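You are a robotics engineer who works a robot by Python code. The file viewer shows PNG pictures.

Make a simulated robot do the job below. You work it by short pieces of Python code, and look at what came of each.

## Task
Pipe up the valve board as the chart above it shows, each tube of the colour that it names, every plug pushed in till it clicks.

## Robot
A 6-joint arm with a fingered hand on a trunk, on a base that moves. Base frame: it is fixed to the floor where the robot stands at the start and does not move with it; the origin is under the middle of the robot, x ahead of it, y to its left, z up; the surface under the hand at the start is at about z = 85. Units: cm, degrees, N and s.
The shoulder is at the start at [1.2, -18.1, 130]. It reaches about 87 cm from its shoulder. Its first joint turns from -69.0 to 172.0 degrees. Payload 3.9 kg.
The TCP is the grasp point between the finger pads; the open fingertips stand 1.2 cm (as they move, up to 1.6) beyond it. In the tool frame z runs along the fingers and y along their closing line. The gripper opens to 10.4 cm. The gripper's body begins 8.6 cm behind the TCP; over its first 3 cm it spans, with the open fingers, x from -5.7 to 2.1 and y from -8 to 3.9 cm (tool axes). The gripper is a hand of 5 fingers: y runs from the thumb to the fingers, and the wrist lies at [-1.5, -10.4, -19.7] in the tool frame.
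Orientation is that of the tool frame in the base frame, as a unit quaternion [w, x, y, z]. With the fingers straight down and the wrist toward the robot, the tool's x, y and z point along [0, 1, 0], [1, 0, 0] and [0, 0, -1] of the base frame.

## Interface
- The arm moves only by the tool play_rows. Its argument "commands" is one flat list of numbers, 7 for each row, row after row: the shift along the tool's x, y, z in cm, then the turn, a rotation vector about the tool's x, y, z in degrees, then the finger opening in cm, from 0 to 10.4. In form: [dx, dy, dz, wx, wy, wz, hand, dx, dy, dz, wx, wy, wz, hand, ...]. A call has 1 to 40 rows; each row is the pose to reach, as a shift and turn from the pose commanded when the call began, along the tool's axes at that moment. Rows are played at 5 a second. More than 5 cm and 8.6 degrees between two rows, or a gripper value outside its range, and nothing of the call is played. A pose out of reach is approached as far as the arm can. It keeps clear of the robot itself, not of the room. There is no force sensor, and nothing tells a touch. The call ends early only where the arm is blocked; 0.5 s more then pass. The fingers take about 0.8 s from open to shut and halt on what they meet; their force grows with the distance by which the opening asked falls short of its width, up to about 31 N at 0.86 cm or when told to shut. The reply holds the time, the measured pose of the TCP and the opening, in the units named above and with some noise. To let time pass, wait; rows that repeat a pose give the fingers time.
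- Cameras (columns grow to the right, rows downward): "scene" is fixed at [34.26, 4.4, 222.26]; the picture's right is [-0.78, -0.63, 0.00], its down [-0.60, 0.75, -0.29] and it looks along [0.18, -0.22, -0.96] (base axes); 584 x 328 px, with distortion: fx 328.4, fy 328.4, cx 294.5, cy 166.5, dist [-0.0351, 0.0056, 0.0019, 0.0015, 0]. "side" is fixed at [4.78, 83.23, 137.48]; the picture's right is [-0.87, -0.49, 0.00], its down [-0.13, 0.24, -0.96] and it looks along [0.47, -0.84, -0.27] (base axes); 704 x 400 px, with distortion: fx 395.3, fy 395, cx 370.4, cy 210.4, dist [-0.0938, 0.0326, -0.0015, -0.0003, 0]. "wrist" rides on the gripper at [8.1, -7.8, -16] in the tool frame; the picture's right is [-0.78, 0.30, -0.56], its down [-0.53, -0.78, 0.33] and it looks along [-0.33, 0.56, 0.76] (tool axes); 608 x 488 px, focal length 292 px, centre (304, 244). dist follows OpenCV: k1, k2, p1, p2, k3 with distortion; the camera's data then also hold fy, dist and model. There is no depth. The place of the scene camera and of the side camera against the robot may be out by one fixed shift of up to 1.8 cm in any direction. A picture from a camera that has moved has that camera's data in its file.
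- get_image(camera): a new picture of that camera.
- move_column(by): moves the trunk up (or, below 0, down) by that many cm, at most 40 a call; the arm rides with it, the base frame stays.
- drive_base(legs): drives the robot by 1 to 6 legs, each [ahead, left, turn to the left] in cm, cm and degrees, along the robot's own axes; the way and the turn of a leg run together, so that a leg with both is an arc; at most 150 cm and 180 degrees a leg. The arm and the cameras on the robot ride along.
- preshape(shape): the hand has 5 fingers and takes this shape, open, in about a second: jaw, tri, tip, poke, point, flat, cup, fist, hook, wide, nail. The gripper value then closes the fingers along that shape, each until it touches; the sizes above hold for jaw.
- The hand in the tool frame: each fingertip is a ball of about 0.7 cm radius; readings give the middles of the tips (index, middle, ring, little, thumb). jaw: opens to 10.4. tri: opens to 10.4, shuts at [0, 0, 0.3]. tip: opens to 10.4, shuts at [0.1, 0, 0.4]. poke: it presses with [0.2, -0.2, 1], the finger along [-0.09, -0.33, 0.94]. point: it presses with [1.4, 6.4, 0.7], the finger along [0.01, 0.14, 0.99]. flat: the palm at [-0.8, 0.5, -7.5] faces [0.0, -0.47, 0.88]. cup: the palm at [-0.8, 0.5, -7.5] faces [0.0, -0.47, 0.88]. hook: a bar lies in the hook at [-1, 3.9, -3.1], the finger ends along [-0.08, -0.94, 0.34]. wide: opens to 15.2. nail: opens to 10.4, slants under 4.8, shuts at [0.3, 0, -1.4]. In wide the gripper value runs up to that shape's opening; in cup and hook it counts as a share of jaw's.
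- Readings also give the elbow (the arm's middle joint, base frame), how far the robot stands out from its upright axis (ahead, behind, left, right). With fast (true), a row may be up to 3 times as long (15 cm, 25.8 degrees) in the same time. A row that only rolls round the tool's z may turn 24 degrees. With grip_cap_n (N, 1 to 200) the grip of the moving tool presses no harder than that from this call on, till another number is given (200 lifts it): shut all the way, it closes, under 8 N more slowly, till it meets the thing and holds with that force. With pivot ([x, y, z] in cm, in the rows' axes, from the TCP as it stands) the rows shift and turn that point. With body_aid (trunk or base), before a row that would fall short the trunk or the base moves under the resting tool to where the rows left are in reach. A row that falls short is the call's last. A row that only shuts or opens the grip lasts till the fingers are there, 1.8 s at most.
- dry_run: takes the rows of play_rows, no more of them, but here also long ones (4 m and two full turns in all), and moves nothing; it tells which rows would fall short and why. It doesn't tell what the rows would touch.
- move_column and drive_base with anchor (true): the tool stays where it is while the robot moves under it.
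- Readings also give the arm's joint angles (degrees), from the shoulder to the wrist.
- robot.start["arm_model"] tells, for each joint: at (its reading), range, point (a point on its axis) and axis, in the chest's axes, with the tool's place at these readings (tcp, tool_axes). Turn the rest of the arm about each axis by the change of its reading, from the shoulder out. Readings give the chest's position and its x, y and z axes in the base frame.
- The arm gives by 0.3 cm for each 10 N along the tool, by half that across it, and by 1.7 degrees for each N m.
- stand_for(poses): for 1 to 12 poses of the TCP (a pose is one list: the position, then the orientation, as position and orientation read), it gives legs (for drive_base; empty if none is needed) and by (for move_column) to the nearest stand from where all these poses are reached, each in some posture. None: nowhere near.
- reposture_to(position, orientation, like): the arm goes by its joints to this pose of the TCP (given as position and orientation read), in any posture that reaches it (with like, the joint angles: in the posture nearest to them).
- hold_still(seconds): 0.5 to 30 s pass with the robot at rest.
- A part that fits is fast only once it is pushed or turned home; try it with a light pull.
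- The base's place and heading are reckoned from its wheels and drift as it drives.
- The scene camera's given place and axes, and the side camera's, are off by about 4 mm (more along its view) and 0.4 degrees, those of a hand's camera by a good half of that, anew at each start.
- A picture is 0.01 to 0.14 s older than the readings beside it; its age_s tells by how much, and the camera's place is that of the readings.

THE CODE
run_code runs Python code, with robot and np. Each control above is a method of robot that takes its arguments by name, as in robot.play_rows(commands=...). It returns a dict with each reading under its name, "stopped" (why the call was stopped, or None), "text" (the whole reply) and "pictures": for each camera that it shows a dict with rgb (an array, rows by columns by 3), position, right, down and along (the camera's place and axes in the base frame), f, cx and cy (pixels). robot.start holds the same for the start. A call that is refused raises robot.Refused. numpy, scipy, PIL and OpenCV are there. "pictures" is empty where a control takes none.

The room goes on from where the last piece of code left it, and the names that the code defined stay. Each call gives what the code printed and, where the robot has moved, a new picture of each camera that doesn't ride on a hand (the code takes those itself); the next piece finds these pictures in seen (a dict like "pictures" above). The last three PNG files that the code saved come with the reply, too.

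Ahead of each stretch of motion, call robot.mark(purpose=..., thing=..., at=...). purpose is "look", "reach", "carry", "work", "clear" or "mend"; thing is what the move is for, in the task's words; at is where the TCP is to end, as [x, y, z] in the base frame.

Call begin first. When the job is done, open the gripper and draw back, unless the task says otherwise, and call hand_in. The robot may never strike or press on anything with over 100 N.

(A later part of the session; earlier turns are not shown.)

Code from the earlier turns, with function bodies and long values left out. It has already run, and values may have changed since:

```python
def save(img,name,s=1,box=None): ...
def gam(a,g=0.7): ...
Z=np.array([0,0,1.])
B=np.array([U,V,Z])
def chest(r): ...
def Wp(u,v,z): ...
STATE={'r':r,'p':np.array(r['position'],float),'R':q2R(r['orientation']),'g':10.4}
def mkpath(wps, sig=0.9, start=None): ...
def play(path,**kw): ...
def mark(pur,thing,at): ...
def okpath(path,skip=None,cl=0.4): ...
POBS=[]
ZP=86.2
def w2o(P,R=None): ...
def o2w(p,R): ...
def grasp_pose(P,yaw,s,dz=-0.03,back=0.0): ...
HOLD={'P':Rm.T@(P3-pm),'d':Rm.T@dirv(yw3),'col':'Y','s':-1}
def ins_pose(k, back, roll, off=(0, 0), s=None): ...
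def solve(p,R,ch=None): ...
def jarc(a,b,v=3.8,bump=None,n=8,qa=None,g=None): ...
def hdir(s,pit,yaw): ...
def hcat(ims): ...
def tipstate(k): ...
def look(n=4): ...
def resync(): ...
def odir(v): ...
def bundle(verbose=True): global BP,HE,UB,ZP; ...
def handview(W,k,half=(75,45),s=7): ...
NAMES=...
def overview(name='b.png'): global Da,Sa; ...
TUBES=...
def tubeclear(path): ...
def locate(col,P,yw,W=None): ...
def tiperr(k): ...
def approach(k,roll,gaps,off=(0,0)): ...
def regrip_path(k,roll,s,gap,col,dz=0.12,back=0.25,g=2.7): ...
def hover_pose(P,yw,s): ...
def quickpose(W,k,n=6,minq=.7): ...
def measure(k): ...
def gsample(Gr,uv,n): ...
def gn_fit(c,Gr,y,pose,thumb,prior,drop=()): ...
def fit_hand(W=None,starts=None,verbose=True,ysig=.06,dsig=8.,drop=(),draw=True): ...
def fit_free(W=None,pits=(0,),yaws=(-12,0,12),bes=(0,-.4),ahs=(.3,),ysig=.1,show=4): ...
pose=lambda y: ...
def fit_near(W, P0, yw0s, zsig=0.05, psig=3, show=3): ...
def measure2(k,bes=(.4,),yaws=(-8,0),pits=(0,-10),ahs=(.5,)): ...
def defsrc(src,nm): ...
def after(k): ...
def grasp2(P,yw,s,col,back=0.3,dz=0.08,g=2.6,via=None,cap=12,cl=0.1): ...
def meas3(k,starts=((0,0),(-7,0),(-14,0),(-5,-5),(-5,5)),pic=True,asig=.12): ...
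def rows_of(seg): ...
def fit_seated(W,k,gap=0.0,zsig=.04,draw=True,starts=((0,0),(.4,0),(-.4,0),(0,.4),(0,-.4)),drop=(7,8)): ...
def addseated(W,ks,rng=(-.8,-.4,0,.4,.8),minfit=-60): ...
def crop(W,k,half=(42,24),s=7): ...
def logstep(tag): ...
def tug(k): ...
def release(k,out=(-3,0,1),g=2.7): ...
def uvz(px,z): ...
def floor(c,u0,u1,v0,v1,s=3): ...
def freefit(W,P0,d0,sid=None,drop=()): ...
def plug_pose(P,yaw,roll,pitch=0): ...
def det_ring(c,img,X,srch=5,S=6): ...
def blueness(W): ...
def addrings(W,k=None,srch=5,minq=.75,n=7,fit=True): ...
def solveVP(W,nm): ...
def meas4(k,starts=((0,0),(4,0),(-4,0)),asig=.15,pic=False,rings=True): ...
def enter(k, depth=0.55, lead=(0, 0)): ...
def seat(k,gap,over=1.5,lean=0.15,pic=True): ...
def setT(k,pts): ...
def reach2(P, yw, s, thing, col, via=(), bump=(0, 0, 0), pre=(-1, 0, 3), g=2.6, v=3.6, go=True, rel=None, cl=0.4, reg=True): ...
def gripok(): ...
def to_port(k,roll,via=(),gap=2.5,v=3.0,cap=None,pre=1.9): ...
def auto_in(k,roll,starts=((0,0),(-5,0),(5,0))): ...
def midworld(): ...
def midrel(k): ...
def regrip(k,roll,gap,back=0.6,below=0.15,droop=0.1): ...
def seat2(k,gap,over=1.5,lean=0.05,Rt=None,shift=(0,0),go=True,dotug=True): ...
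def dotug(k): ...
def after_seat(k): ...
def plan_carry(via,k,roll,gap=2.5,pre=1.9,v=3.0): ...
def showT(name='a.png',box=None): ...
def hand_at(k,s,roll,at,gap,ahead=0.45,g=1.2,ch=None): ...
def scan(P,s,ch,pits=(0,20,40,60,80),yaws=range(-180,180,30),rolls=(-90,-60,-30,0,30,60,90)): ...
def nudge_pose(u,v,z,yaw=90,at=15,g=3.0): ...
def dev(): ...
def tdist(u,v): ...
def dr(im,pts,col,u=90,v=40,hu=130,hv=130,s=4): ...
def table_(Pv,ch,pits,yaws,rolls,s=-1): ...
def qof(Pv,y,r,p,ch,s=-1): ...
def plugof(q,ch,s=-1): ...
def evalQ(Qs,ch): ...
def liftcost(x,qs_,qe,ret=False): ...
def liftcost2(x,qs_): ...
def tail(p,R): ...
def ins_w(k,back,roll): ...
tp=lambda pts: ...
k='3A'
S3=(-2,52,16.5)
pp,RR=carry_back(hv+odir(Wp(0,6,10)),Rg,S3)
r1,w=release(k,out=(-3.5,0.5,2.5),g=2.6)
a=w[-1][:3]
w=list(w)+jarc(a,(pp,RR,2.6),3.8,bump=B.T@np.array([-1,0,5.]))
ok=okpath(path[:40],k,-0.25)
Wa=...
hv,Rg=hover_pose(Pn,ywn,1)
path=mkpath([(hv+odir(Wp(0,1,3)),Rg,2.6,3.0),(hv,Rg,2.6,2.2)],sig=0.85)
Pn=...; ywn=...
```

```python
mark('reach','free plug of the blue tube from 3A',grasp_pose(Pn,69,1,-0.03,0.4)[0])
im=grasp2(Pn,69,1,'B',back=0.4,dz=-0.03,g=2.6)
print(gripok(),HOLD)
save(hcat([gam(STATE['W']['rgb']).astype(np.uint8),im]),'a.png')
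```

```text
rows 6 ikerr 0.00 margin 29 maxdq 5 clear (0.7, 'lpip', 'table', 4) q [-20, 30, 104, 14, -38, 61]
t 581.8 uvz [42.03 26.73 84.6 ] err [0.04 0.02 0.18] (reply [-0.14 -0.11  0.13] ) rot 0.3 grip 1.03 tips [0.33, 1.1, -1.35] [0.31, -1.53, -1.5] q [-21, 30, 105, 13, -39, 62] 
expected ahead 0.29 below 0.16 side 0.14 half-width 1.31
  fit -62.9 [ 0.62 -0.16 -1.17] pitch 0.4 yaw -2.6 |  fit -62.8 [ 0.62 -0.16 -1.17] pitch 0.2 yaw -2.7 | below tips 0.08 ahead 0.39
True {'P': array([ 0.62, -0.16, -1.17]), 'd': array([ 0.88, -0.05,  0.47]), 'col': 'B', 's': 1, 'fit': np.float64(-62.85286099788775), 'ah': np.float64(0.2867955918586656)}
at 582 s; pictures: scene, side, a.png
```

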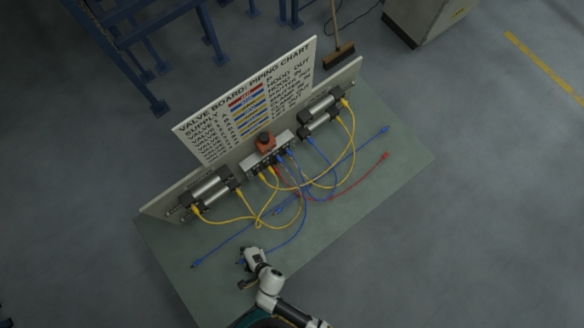

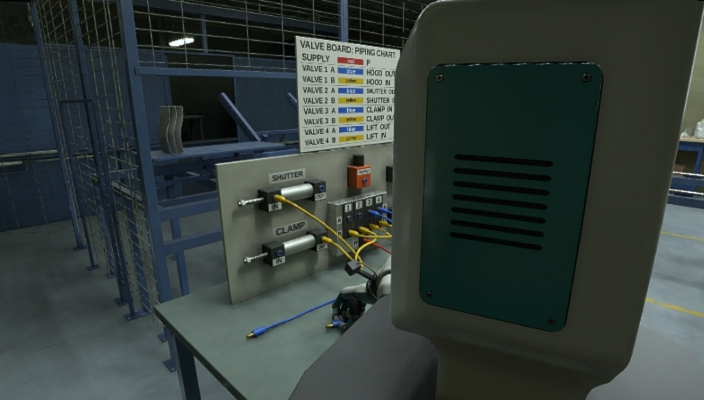

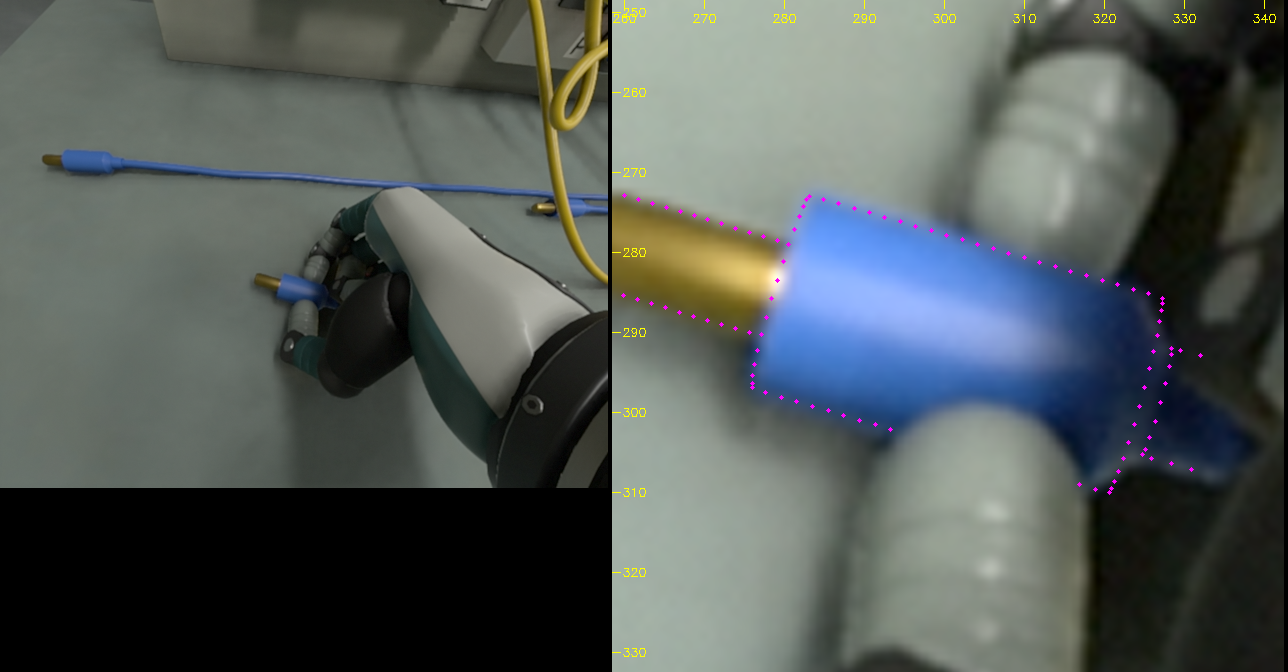

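```python
k='CLI'; ROLL=-20; tb=TUBES.pop('B4')
via=[PP(47.5,29,90,58,-5,8,2.4),PP(53,29.5,95,28,-15,6,2.8)]
path=plan_carry(via,k,ROLL,gap=2.6,v=2.6); qs(path,3)
```

```text
tubes {'Y1': (3.7, 'imcp', 12), 'Y2': (7.7, 'lmcp', 0), 'R': (24.8, 'lmcp', 0), 'Y4': (31.2, 'lmcp', 0), 'B3': (27.4, 'lmcp', 0), 'Y3': (22.4, 'mpip', 14)}
rows 16 ikerr 0.01 margin 9 maxdq 10 clear (1.0, 'lpip', 'table', 0) q [31, 3, 56, -61, -81, 120]
True [[42.0, 27.0, 86.0], [44.0, 28.0, 90.0], [48.0, 28.0, 94.0], [53.0, 27.0, 96.0], [58.0, 26.0, 98.0], [60.0, 26.0, 98.0]]
[[-20, 30, 104, 14, -39, 62], [-19, 24, 106, -6, -39, 82], [-8, 11, 102, -35, -53, 96], [9, 4, 86, -53, -69, 107], [27, 3, 62, -61, -81, 118], [31, 3, 56, -61, -81, 120]]
at 582 s; pictures: scene, side
```

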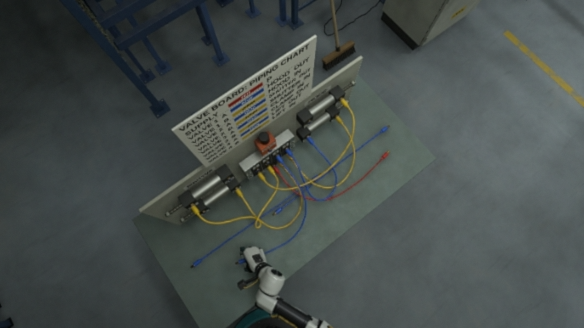

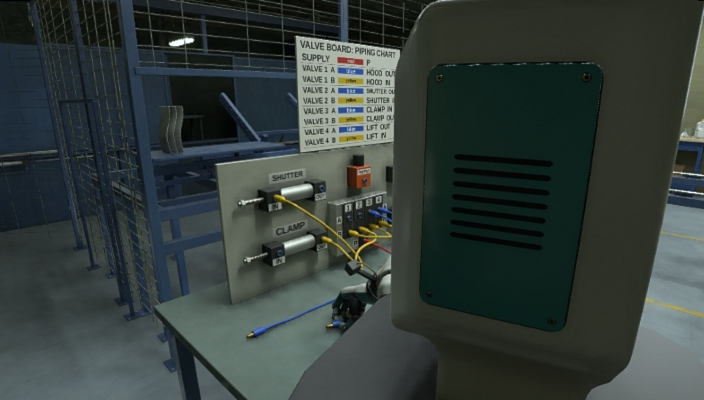

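```python
mark('carry','blue plug to '+NAMES[k],path[-1][0]); play(path,grip_cap_n=31); W=look(10)
nm=addrings(W,k,srch=6,minq=.85)
if any(o[0]==nm for o in POBS): bundle()
im=fit_hand(starts=[(0,0),(6,0),(-6,0),(0,5),(0,-5),(-12,0)]); tipstate(k)
save(hcat([gam(W['rgb']).astype(np.uint8),im]),'a.png'); save(handview(W,k,(75,45),9),'b.png')
```

```text
t 586.0 uvz [59.62 25.21 96.42] err [-0.06  0.01 -0.02] (reply [-0.22  0.11  0.09] ) rot 0.5 grip 0.73 tips [0.21, 1.04, -1.43] [0.3, -1.33, -1.54] q [29, 3, 59, -61, -81, 119] 
W93 CLI(-1.0,-1.5 q0.93 n99)
rms 0.61 HE [-0.14  0.03  0.21  0.02 -0.12 -0.16] sd [0.03 0.02 0.04 0.04 0.03 0.04] board [  0.21  67.4   -4.56   4.62 101.52  97.01  92.3  112.22  17.53  32.55  97.63 112.65   0.04] SO [5.77, 1.4, 3.88] ZP 85.85 lastVP [ 0.01  0.04 -0.    0.02 -0.01  0.  ] viewrms [0.1, 2.7, 0.2, 0.2]
  fit -85.9 [ 0.52 -0.02 -1.  ] pitch -3.5 yaw -2.1 |  fit -85.7 [ 0.51 -0.01 -0.98] pitch -0.8 yaw -1.3 | below tips 0.33 ahead 0.44
tip rel port (in,left,up) [-1.07 -0.08  0.02] gap face-mouth 2.77 dir yaw 1.2 pitch 4.1
at 586 s; pictures: scene, side, a.png, b.png
```

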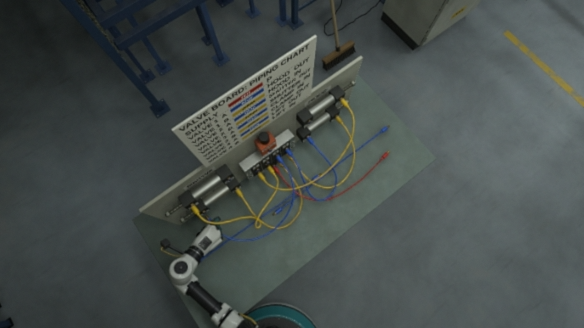

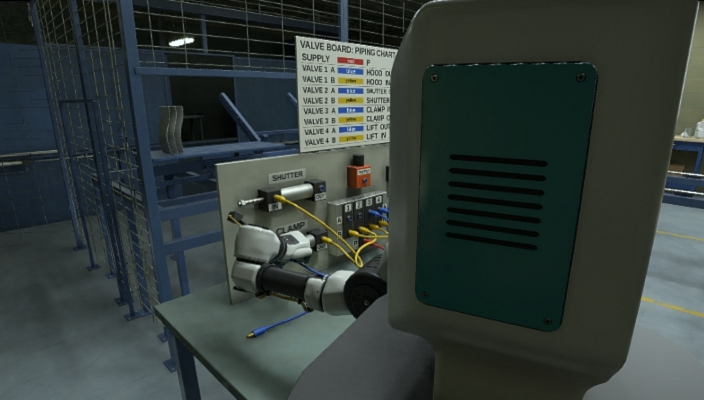

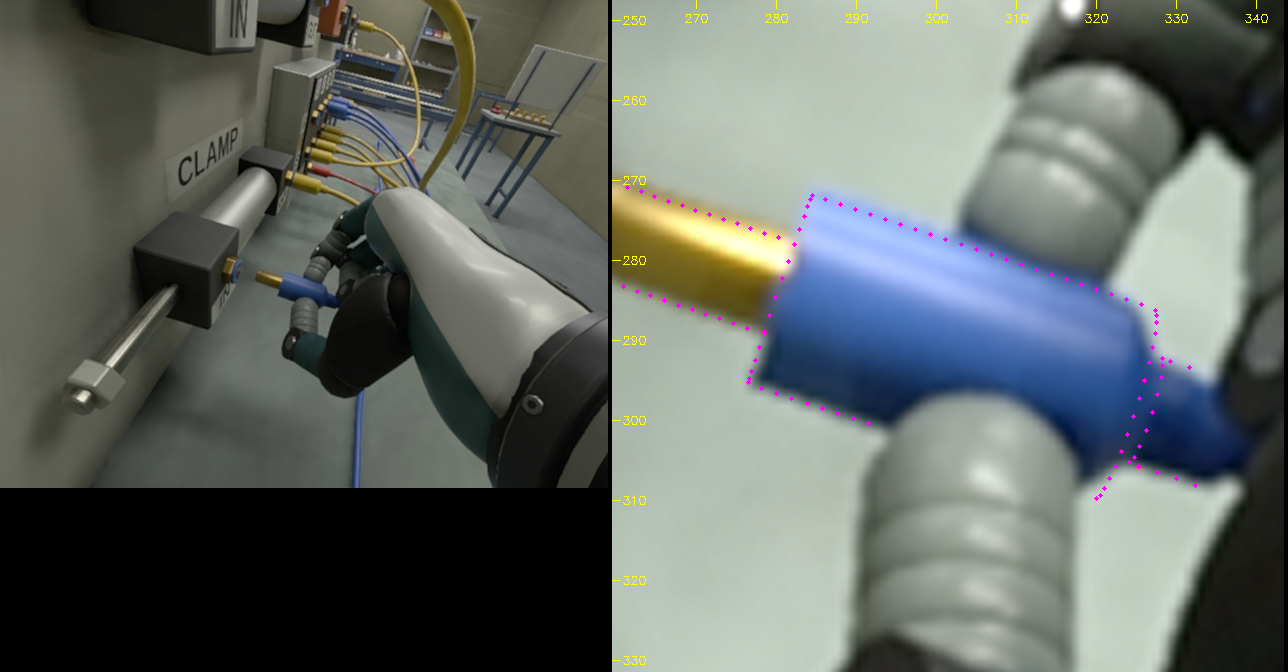

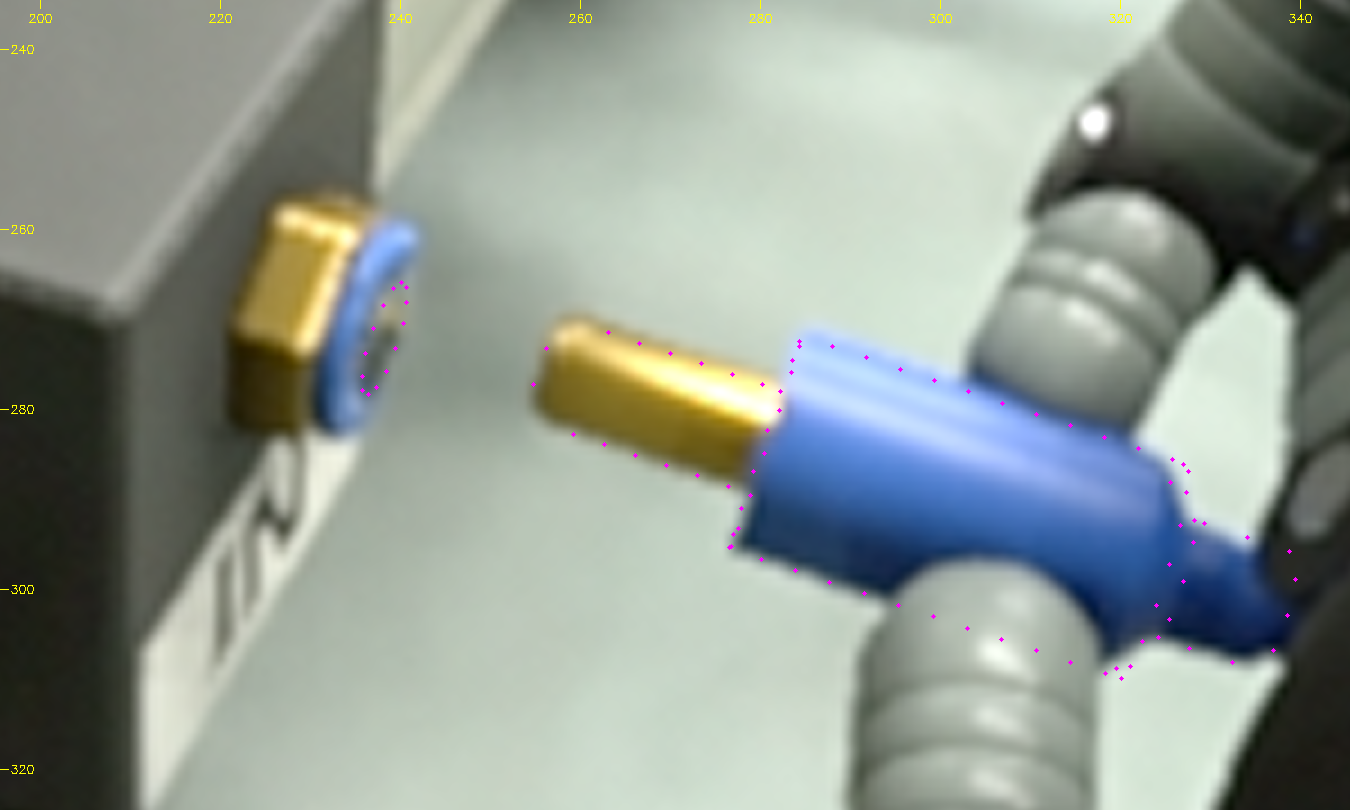

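```python
HOLD.update(P=np.array([0.52,-0.03,-1.01]),d=hdir(1,-2.3,-1.8))
ok=approach(k,ROLL,[2.3,1.98])
if ok: look(12); tip=meas4(k,pic=True); save(sidezoom(k),'b.png')
```

```text
rows 2 ikerr 0.00 margin 20 maxdq 4 clear (3.6, 'cam', 'rodl', 1) q [33, 3, 53, -60, -82, 118]
t 586.7 uvz [60.09 25.27 96.69] err [-0.24 -0.05  0.11] (reply [-0.16  0.08 -0.02] ) rot 0.5 grip 0.73 tips [0.21, 1.04, -1.43] [0.3, -1.33, -1.54] q [32, 2, 55, -61, -83, 118] 
W94 CLI(2.5,-2.3 q0.92 n85)
  VP [-0.13  0.12 -0.03  0.04  0.05  0.  ] rms 0.6
  fit -86.1 [ 0.54 -0.02 -1.01] pitch -5.7 yaw -2.5 |  fit -84.9 [ 0.52 -0.02 -1.01] pitch -3.3 yaw -1.6 | below tips 0.33 ahead 0.44
tip rel port (in,left,up) [-0.4   0.16  0.13] gap face-mouth 2.10 dir yaw 1.5 pitch 2.6
at 587 s; pictures: scene, side, a.png, b.png
```

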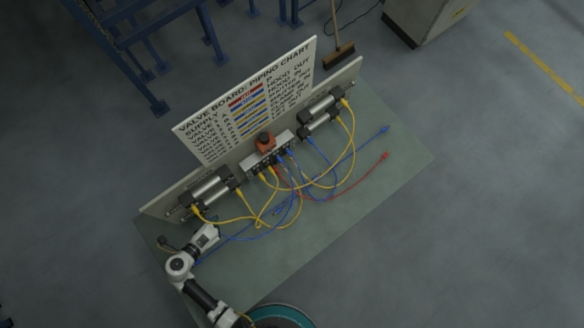

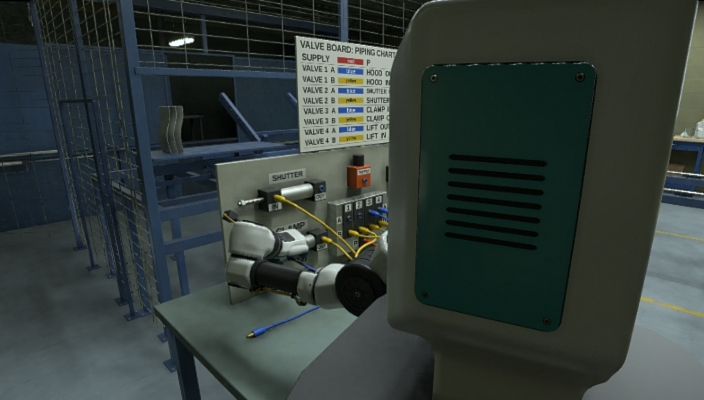

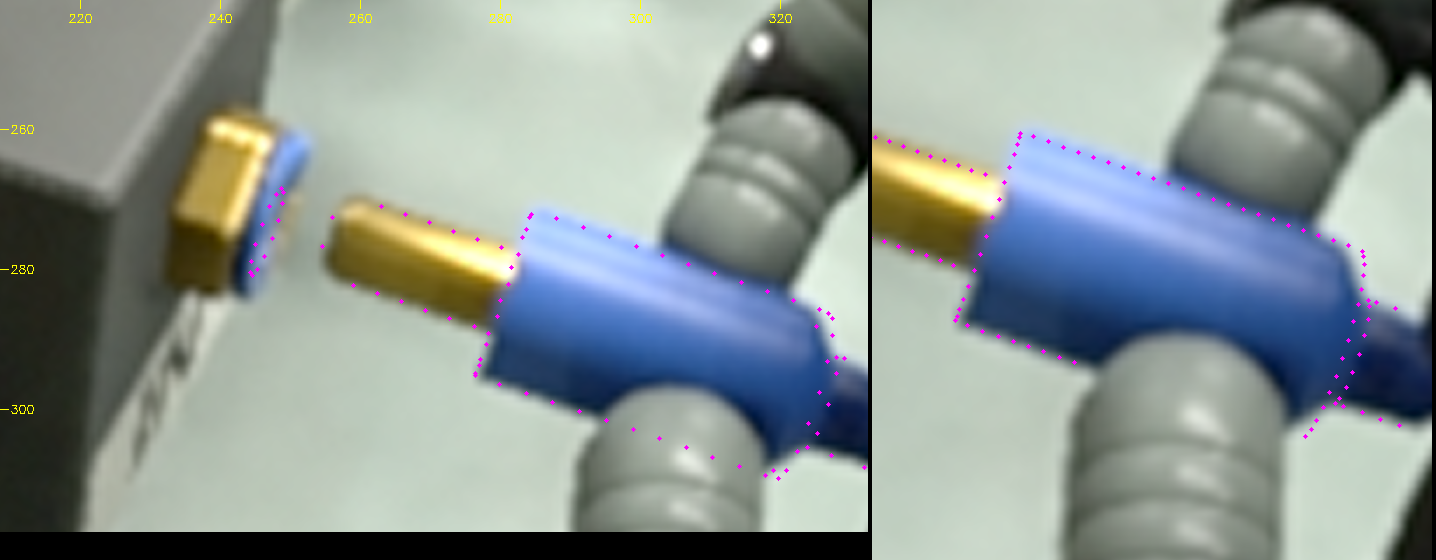

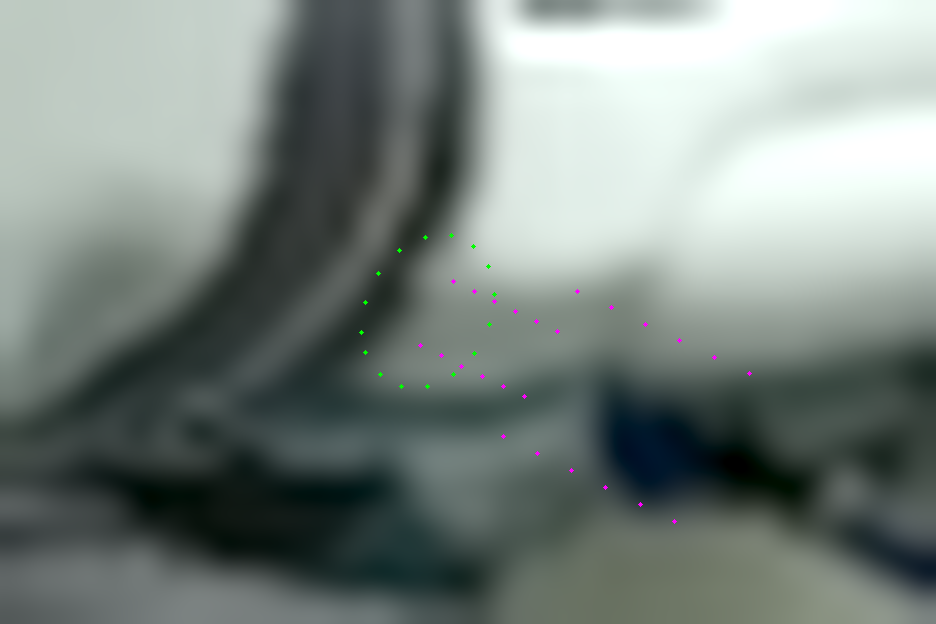

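```python
POBS[:]=[o for o in POBS if o[0]!='W94'] if False else POBS
mark('work','push the plug into '+NAMES[k],ins_pose(k,0,ROLL)[0])
enter(k,0.5,lead=(0.06,0.06)); dev(); state1(k,rings=False)
```

```text
t 587.6 uvz [60.9  25.02 96.62] err [-0.18 -0.22  0.13] (reply [-0.24 -0.12  0.01] ) rot 0.1 grip 0.78 tips [0.21, 1.04, -1.43] [0.25, -1.27, -1.51] q [34, 3, 52, -60, -82, 118] 
dev [-0.18 -0.22  0.13 -0.11 -0.04  0.01] [[0.21, 1.04, -1.43], [0.25, -1.27, -1.51]] 0.0018 [-3.21 -0.06  0.27]
  fit -82.9 [ 0.51 -0.03 -0.98] pitch -4.9 yaw -4.6 | below tips 0.34 ahead 0.44
tip rel port (in,left,up) [ 0.31 -0.09  0.07] gap face-mouth 1.38 dir yaw 3.2 pitch 1.2
('in', 59.34, -0.2, 0.0018) [-3.21 -0.06  0.27]
at 588 s; pictures: scene, side, a.png
```

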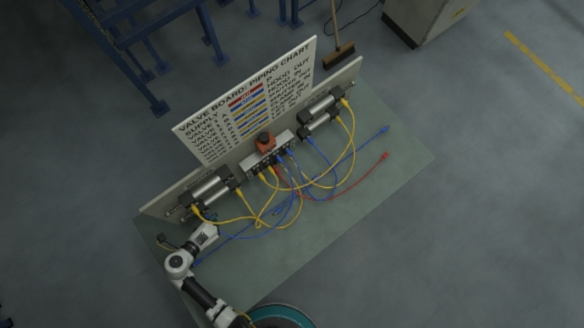

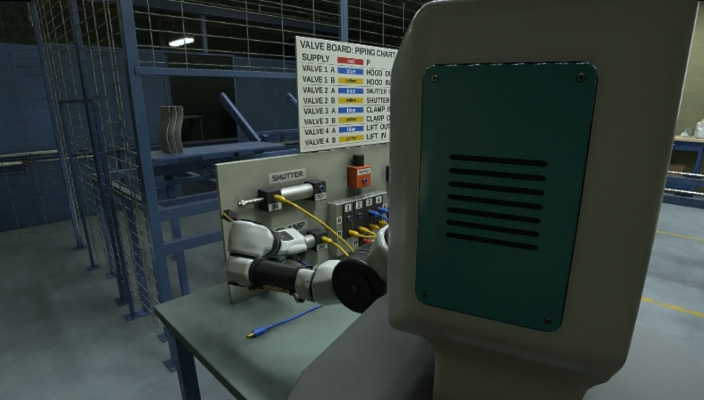

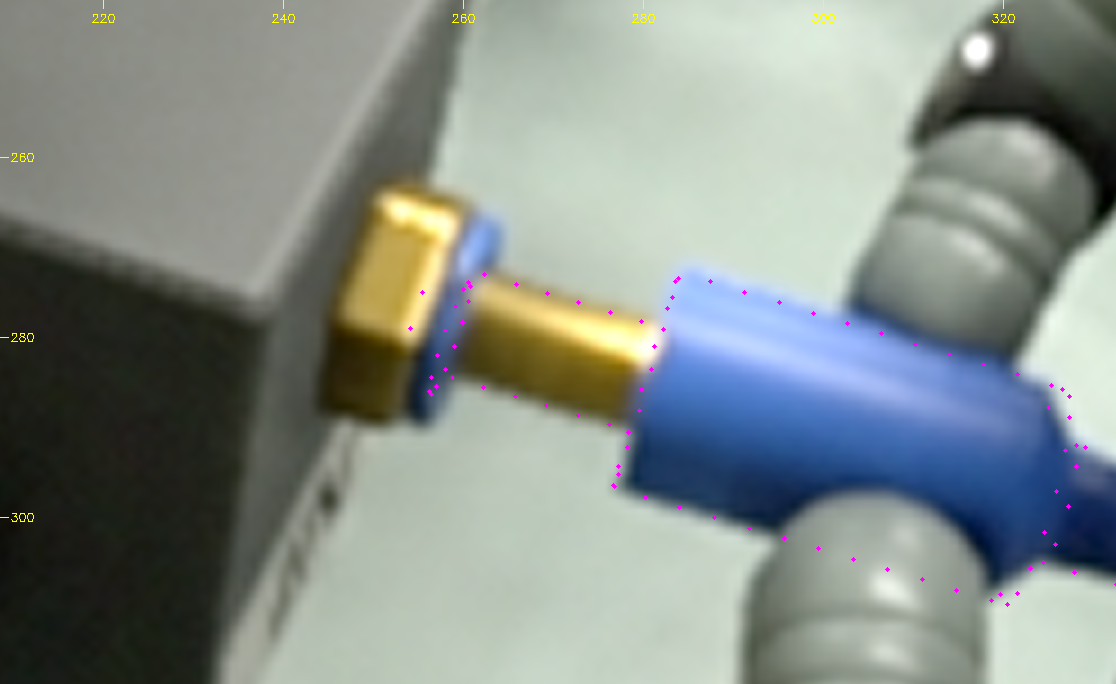

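```python
goin(k,0.62,0,shift=(0.18,-0.05)); dev(); state1(k,rings=False)
```

```text
rows 2 ikerr 0.01 margin 16 maxdq 3 clear (2.3, 'ttip', 'cl', 1) q [36, 3, 47, -60, -81, 120]
t 588.5 uvz [61.6  25.13 96.62] err [-0.11 -0.26  0.18] (reply [-0.03 -0.22  0.17] ) rot 0.3 grip 0.78 tips [0.34, 1.01, -1.33] [0.25, -1.27, -1.51] q [36, 3, 48, -61, -81, 120] 
dev [-0.11 -0.25  0.18 -0.28 -0.07 -0.08] [[0.34, 1.01, -1.33], [0.25, -1.27, -1.51]] 0.0012 [-2.43  0.1   0.25]
  fit -74.4 [ 0.56 -0.08 -1.13] pitch -6.1 yaw -4.0 | below tips 0.17 ahead 0.36
tip rel port (in,left,up) [0.99 0.16 0.27] gap face-mouth 0.70 dir yaw 3.0 pitch 2.6
('in', 59.96, -0.06, 0.0012) [-2.43  0.1   0.25]
at 589 s; pictures: scene, side, a.png
```

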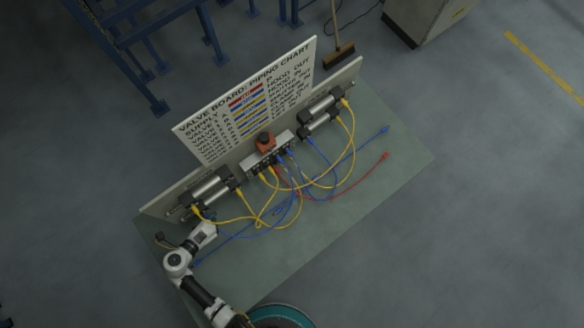

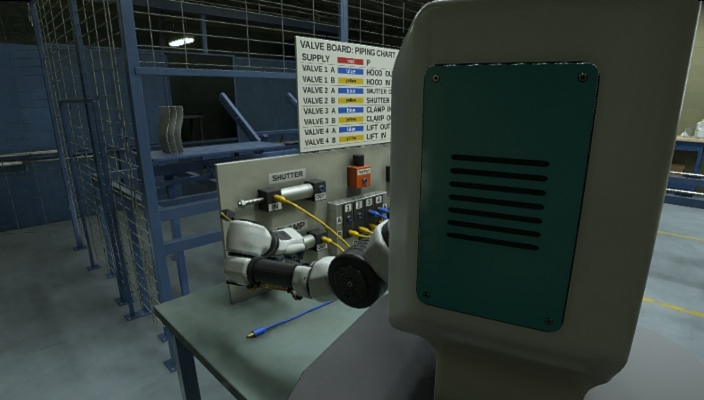

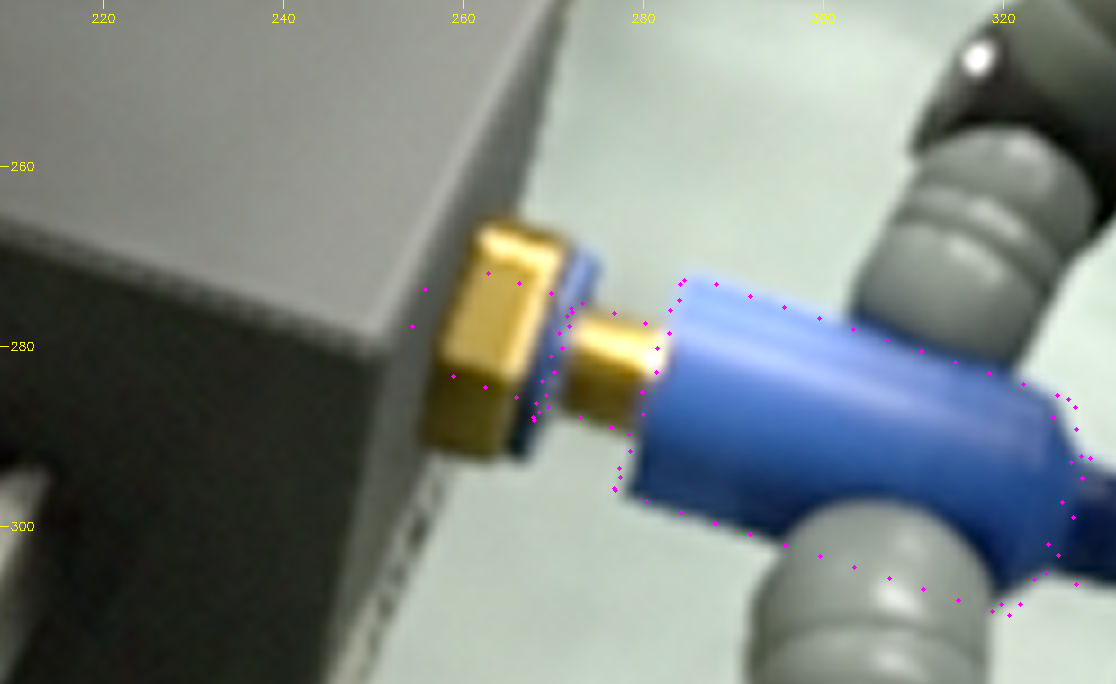

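```python
print(seat3(k,0.62,centre=(0.15,0.05))); dev()
```

```text
rows 8 ikerr 0.01 margin 14 maxdq 2 clear (1.5, 'ttip', 'cl', 3) q [38, 3, 44, -60, -80, 121]
t 590.3 uvz [62.4  25.13 96.57] err [-0.46 -0.33  0.08] (reply [-0.52 -0.22 -0.11] ) rot 0.4 grip 0.74 tips [0.34, 1.01, -1.33] [0.07, -1.28, -1.56] q [38, 3, 44, -61, -80, 121] 
('press', 61.1, -0.47, -0.0003) tips rel port [-1.73  0.16  0.18]
True
dev [-0.46 -0.33  0.07 -0.25 -0.25 -0.26] [[0.34, 1.01, -1.33], [0.07, -1.28, -1.56]] -0.0003 [-1.73  0.16  0.18]
at 590 s; pictures: scene, side, a.png
```

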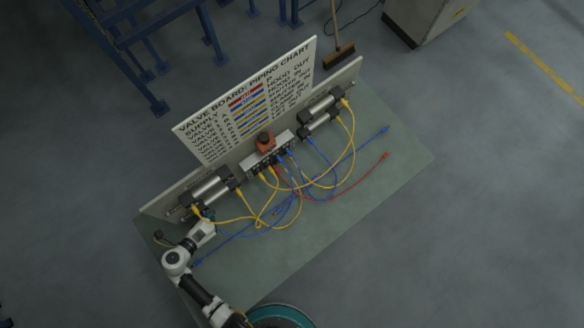

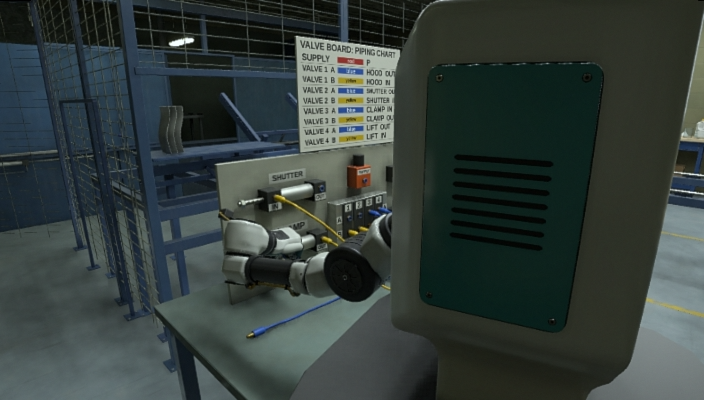

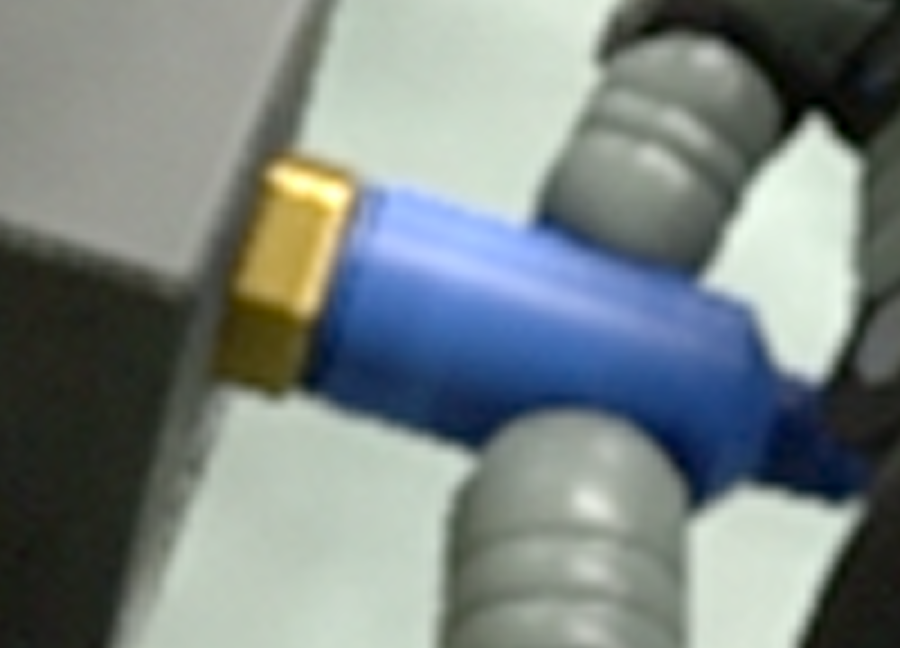

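```python
dotug(k); dev(); overview()
```

```text
t 591.2 uvz [62.15 25.23 96.53] err [ 0.14 -0.28  0.04] (reply [ 0.27 -0.3  -0.08] ) rot 0.2 grip 0.66 tips [0.34, 1.01, -1.33] [0.28, -1.22, -1.55] q [37, 3, 47, -61, -81, 120] 
('tug', 60.25, 0.22, 0.0029)
dev [ 0.14 -0.28  0.04 -0.14 -0.2  -0.03] [[0.34, 1.01, -1.33], [0.28, -1.22, -1.55]] 0.0029 [-1.89  0.22  0.2 ]
at 591 s; pictures: scene, side, a.png, b.png
```

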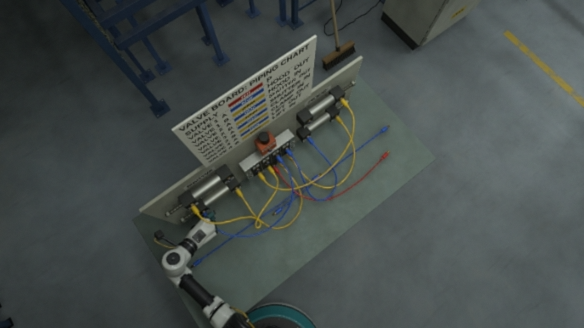

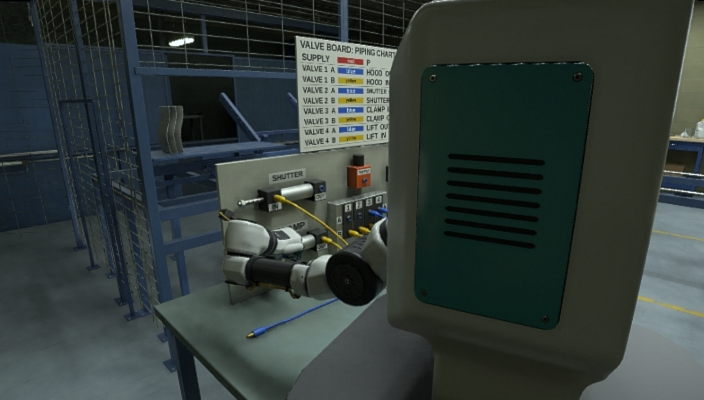

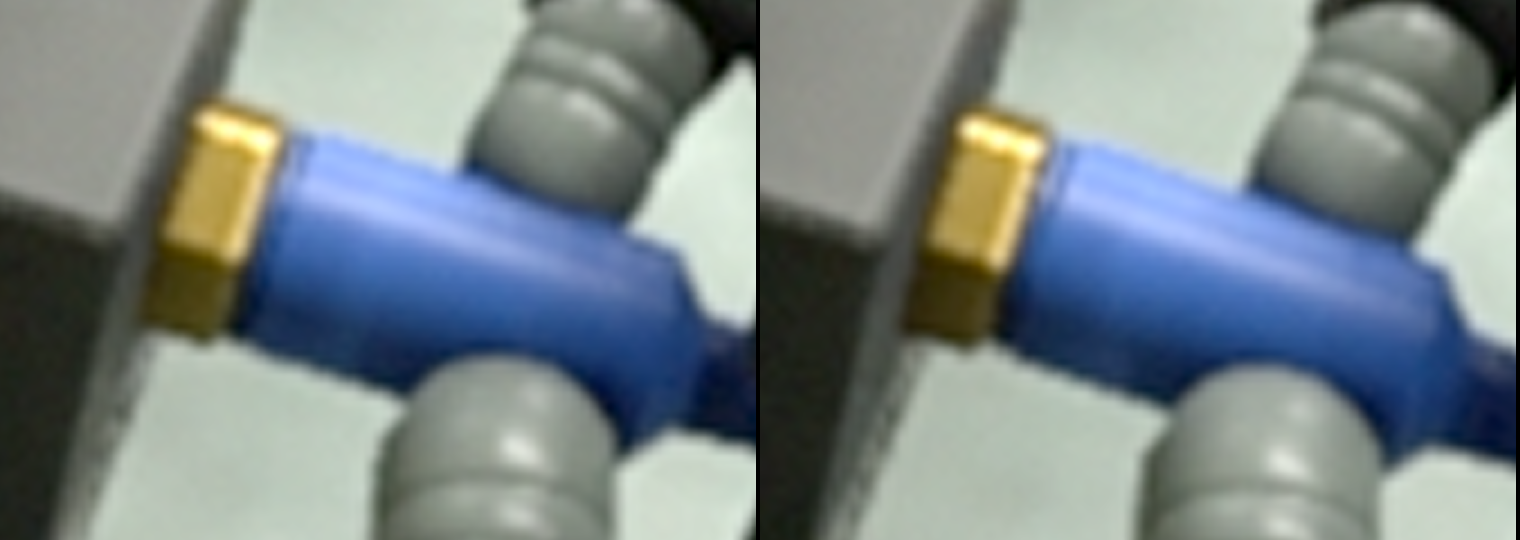

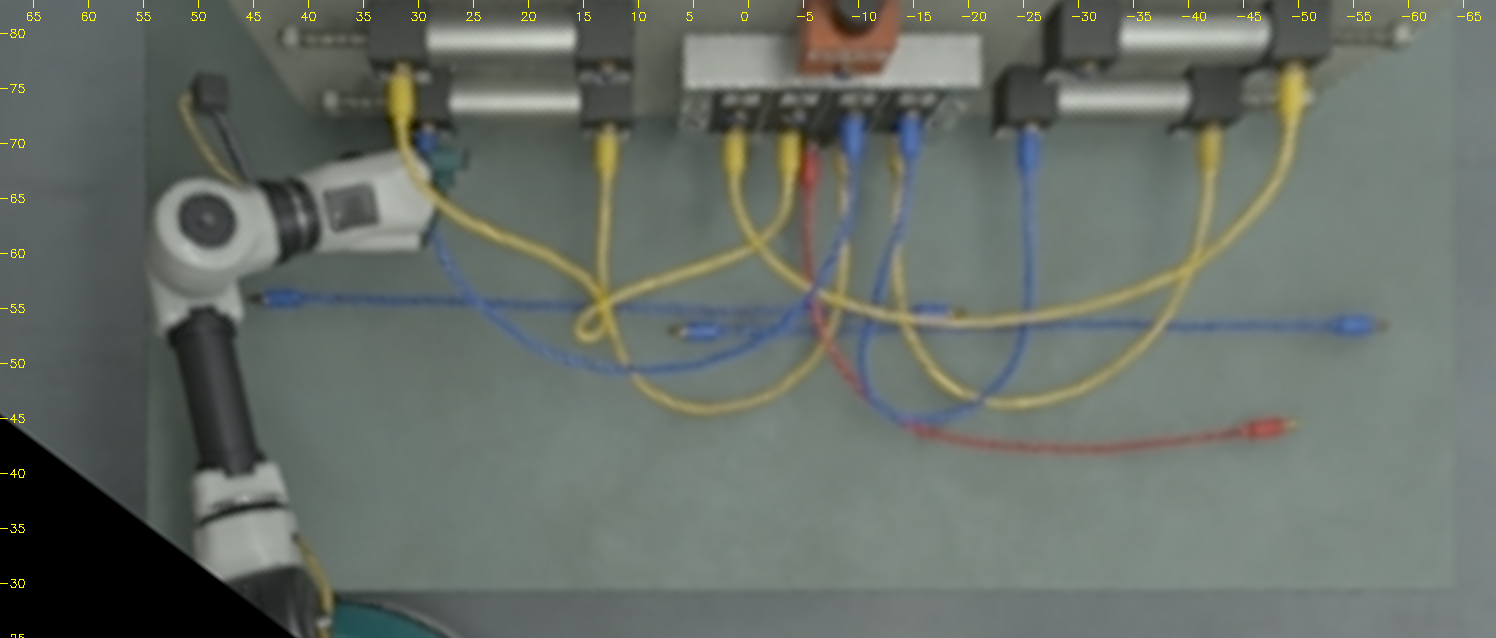

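```python
setT('B4',[(64,28,97.6),(58,27.5,97),(53,24,95.5),(49.5,17,94.5),(48.5,10,94.5),(49.5,2,96),(53,-3,99),(58,-6.3,101),(64,-6.9,101.5)])
Pn=Wp(55.7,42.8,ZP); ywn=89
rel=release(k,out=(-2.5,3,0.5),g=2.6)
reach2(Pn,ywn,1,'left plug of the next blue tube','B',bump=(0,3,2),pre=(0,1,3),go=False,rel=rel)
```

```text
rows 24 ikerr 0.01 margin 16 maxdq 7 clear (1.7, 'ttip', 'cl', 1) q [8, 17, 92, 29, -56, 25]
tubes {'Y1': (3.7, 'imcp', 0), 'Y2': (14.0, 'rpip', 0), 'R': (32.3, 'rpip', 0), 'Y4': (37.6, 'ipip', 0), 'B3': (35.3, 'w7b', 18), 'Y3': (24.8, 'ipip', 0), 'B4': (1.3, 'lpip', 5)}
[[62.3, 25.5, 96.5], [61.8, 26.2, 98.0], [58.6, 30.4, 96.6], [57.2, 33.8, 92.2], [55.5, 37.0, 90.4], [53.2, 39.0, 89.6]]
at 591 s; pictures: scene, side
```

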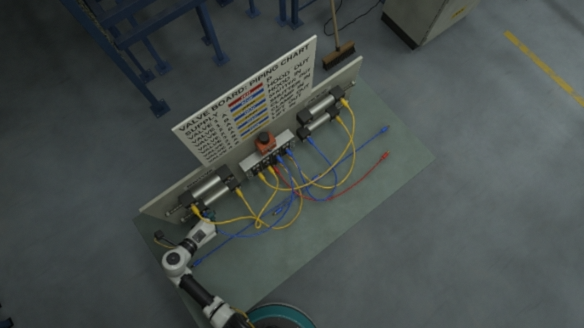

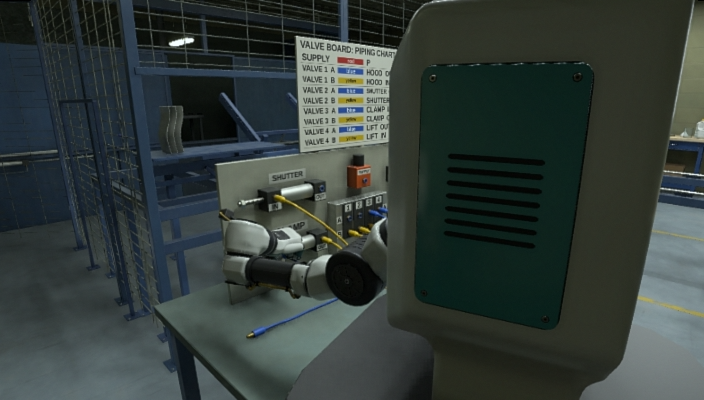

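```python
rel=release(k,out=(-2.0,5,1.0),g=2.6)
out=reach2(Pn,ywn,1,'left plug of the next blue tube','B',bump=(-1,3.5,3.5),pre=(0,1.5,3),rel=rel)
if out:
    Pn,ywn=out; Pn2,ywn2,im2=fit_near(STATE['W'],Pn,(ywn,)); save(im2,'b.png')
```

```text
rows 25 ikerr 0.01 margin 16 maxdq 7 clear (1.7, 'ttip', 'cl', 1) q [8, 17, 92, 29, -56, 25]
tubes {'Y1': (3.8, 'imcp', 0), 'Y2': (14.1, 'rpip', 0), 'R': (32.5, 'rpip', 0), 'Y4': (37.9, 'ipip', 0), 'B3': (35.3, 'w7b', 19), 'Y3': (25.0, 'ipip', 0), 'B4': (2.3, 'itip', 0)}
t 597.3 uvz [52.98 38.27 87.69] err [-0.03 -0.18  0.04] (reply [-0.11 -0.15 -0.13] ) rot 0.1 grip 2.62 tips [0.24, 2.02, -1.42] [0.17, -2.12, -1.42] q [8, 17, 92, 28, -56, 25] 
W95 
plug [55.71 42.62 85.85] yaw 89.8 off 1.20 rms 0.18
 -64.2 [55.71 42.62 85.86] [-1.43 89.53]
 -61.6 [55.71 42.58 85.87] [ 2.27 91.05]
 -47.0 [55.71 42.83 85.87] [-0.28 90.09]
at 597 s; pictures: scene, side, a.png, b.png
```

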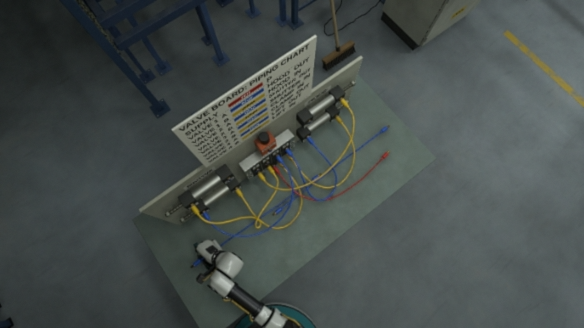

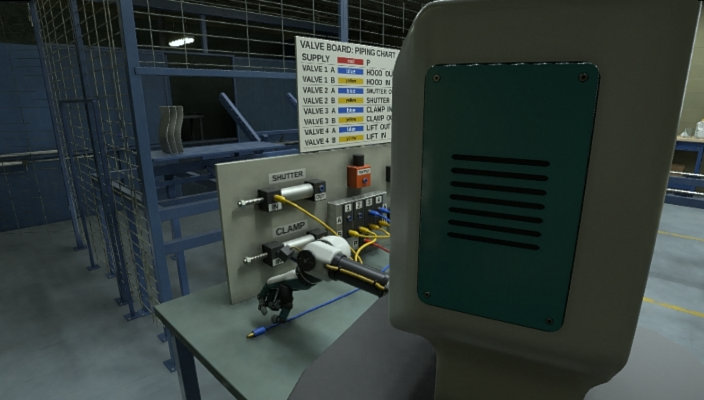

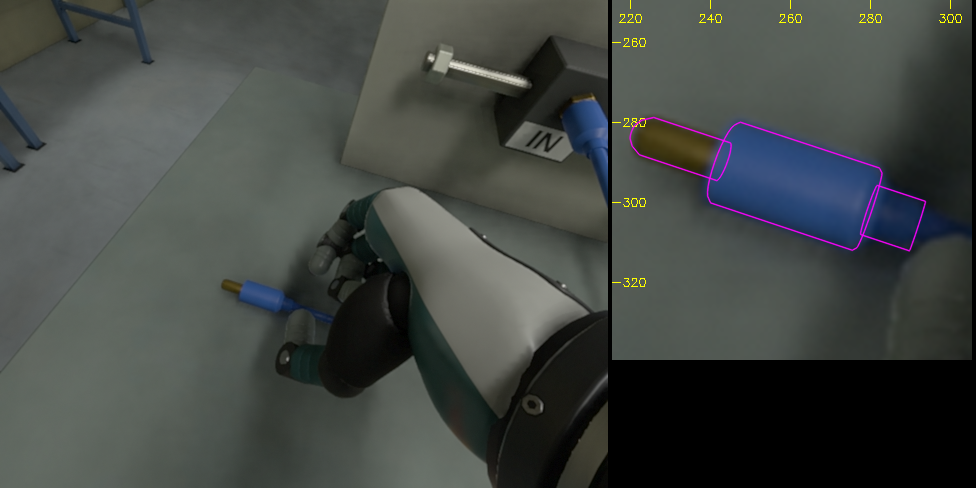

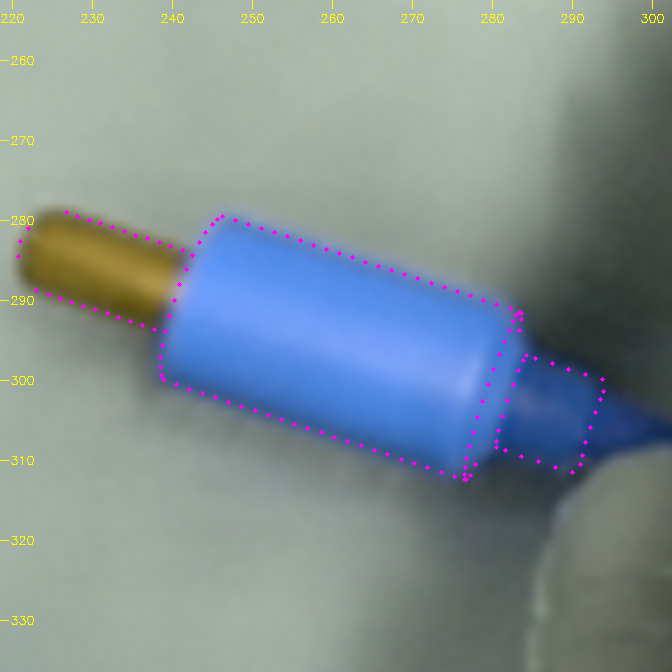

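```python
mark('reach','left plug of the next blue tube',grasp_pose(Pn,89.6,1,-0.03,0.45)[0])
im=grasp2(Pn,89.6,1,'B',back=0.45,dz=-0.05,g=2.6)
print(gripok(),HOLD)
save(hcat([gam(STATE['W']['rgb']).astype(np.uint8),im]),'a.png')
ch0=chest(STATE['r']); chW=o2w(*ch0)
for Pv in ((54,50,100),(53,52,115),(52,52,132),(50,50,150),(43,40,150)):
    table_(Pv,chW,(25,40,55,70),range(-60,121,30),(-60,-40,-20,0,20),s=1)
```

```text
rows 6 ikerr 0.01 margin 21 maxdq 2 clear (0.7, 'lpip', 'table', 4) q [10, 12, 84, 27, -51, 21]
t 600.9 uvz [53.35 40.89 84.37] err [ 0.12 -0.03 -0.03] (reply [0.13 0.04 0.02] ) rot 0.5 grip 1.0 tips [0.3, 1.17, -1.24] [0.28, -1.47, -1.47] q [10, 11, 85, 25, -52, 21] 
expected ahead 0.38 below -0.15 side -0.01 half-width 1.32
  fit -56.4 [ 0.66 -0.08 -1.25] pitch 2.1 yaw 1.4 |  fit -56.4 [ 0.66 -0.09 -1.25] pitch 2.2 yaw 1.6 | below tips -0.09 ahead 0.37
True {'P': array([ 0.66, -0.08, -1.25]), 'd': array([0.86, 0.03, 0.5 ]), 'col': 'B', 's': 1, 'fit': np.float64(-56.436479803606034), 'ah': np.float64(0.37783802580898407)}
(54, 50, 100) yaws [-60, -30, 0, 30, 60, 90, 120]
  pitch 25   1/ 20   0/  0   3/-40   0/-60  11/ 20  31/ 20  38/  0
  pitch 40   1/ 20  -9/-60  -4/-20  -6/-40  12/ 20  34/ 20  35/-20
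  pitch 55  -9/-60   2/  0   0/-20  -2/-40  13/ 20  36/ 20  32/-20
  pitch 70  -9/-60   0/ 20   2/-20   7/ 20  18/ 20  28/  0  26/-20
(53, 52, 115) yaws [-60, -30, 0, 30, 60, 90, 120]
  pitch 25  -9/-60  -9/-60   1/-60  -9/-60  16/ 20  23/  0  31/-20
  pitch 40  -9/-60  -9/-60  -9/-60  -8/-60  15/ 20  34/ 20  37/  0
  pitch 55  -9/-60  -9/-60   0/-40  -3/-60  14/ 20  37/ 20  43/  0
  pitch 70  -9/-60  -9/-60  -9/-60  -9/-60  12/ 20  39/ 20  39/  0
(52, 52, 132) yaws [-60, -30, 0, 30, 60, 90, 120]
  pitch 25  -9/-60  -9/-60  -9/-60  -9/-60   4/  0  11/-20  23/-20
  pitch 40  -9/-60  -9/-60  -9/-60  -9/-60  12/ 20  24/ 20  30/  0
  pitch 55  -9/-60  -9/-60   1/-60  -9/-60  10/ 20  26/ 20  38/  0
  pitch 70  -9/-60  -9/-60  -9/-60  -9/-60  11/ 20  27/ 20  39/  0
(50, 50, 150) yaws [-60, -30, 0, 30, 60, 90, 120]
  pitch 25  -9/-60  -9/-60  -9/-60  -9/-60  -9/-60  13/-40  20/-20
  pitch 40  -9/-60  -9/-60  -9/-60  -9/-60  -9/-60  12/-20  28/-20
  pitch 55  -9/-60  -9/-60   0/-60   0/ 20  10/ 20  30/ 20  33/  0
  pitch 70  -9/-60  -9/-60   3/-60  -9/-60  10/ 20  26/ 20  37/  0
(43, 40, 150) yaws [-60, -30, 0, 30, 60, 90, 120]
  pitch 25  -9/-60   9/-60  -9/-60  -9/-60   1/-40  12/  0  12/-20
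  pitch 40  -9/-60  12/-60  -9/-60  -9/-60   8/ 20  22/ 20  25/  0
  pitch 55   3/  0  15/-60   3/-60   0/  0  -9/-60   0/ 20  21/ 20
  pitch 70   6/  0  11/-60   6/-60  -9/-60  -9/-60  -9/-60  20/ 20
at 601 s; pictures: scene, side, a.png
```

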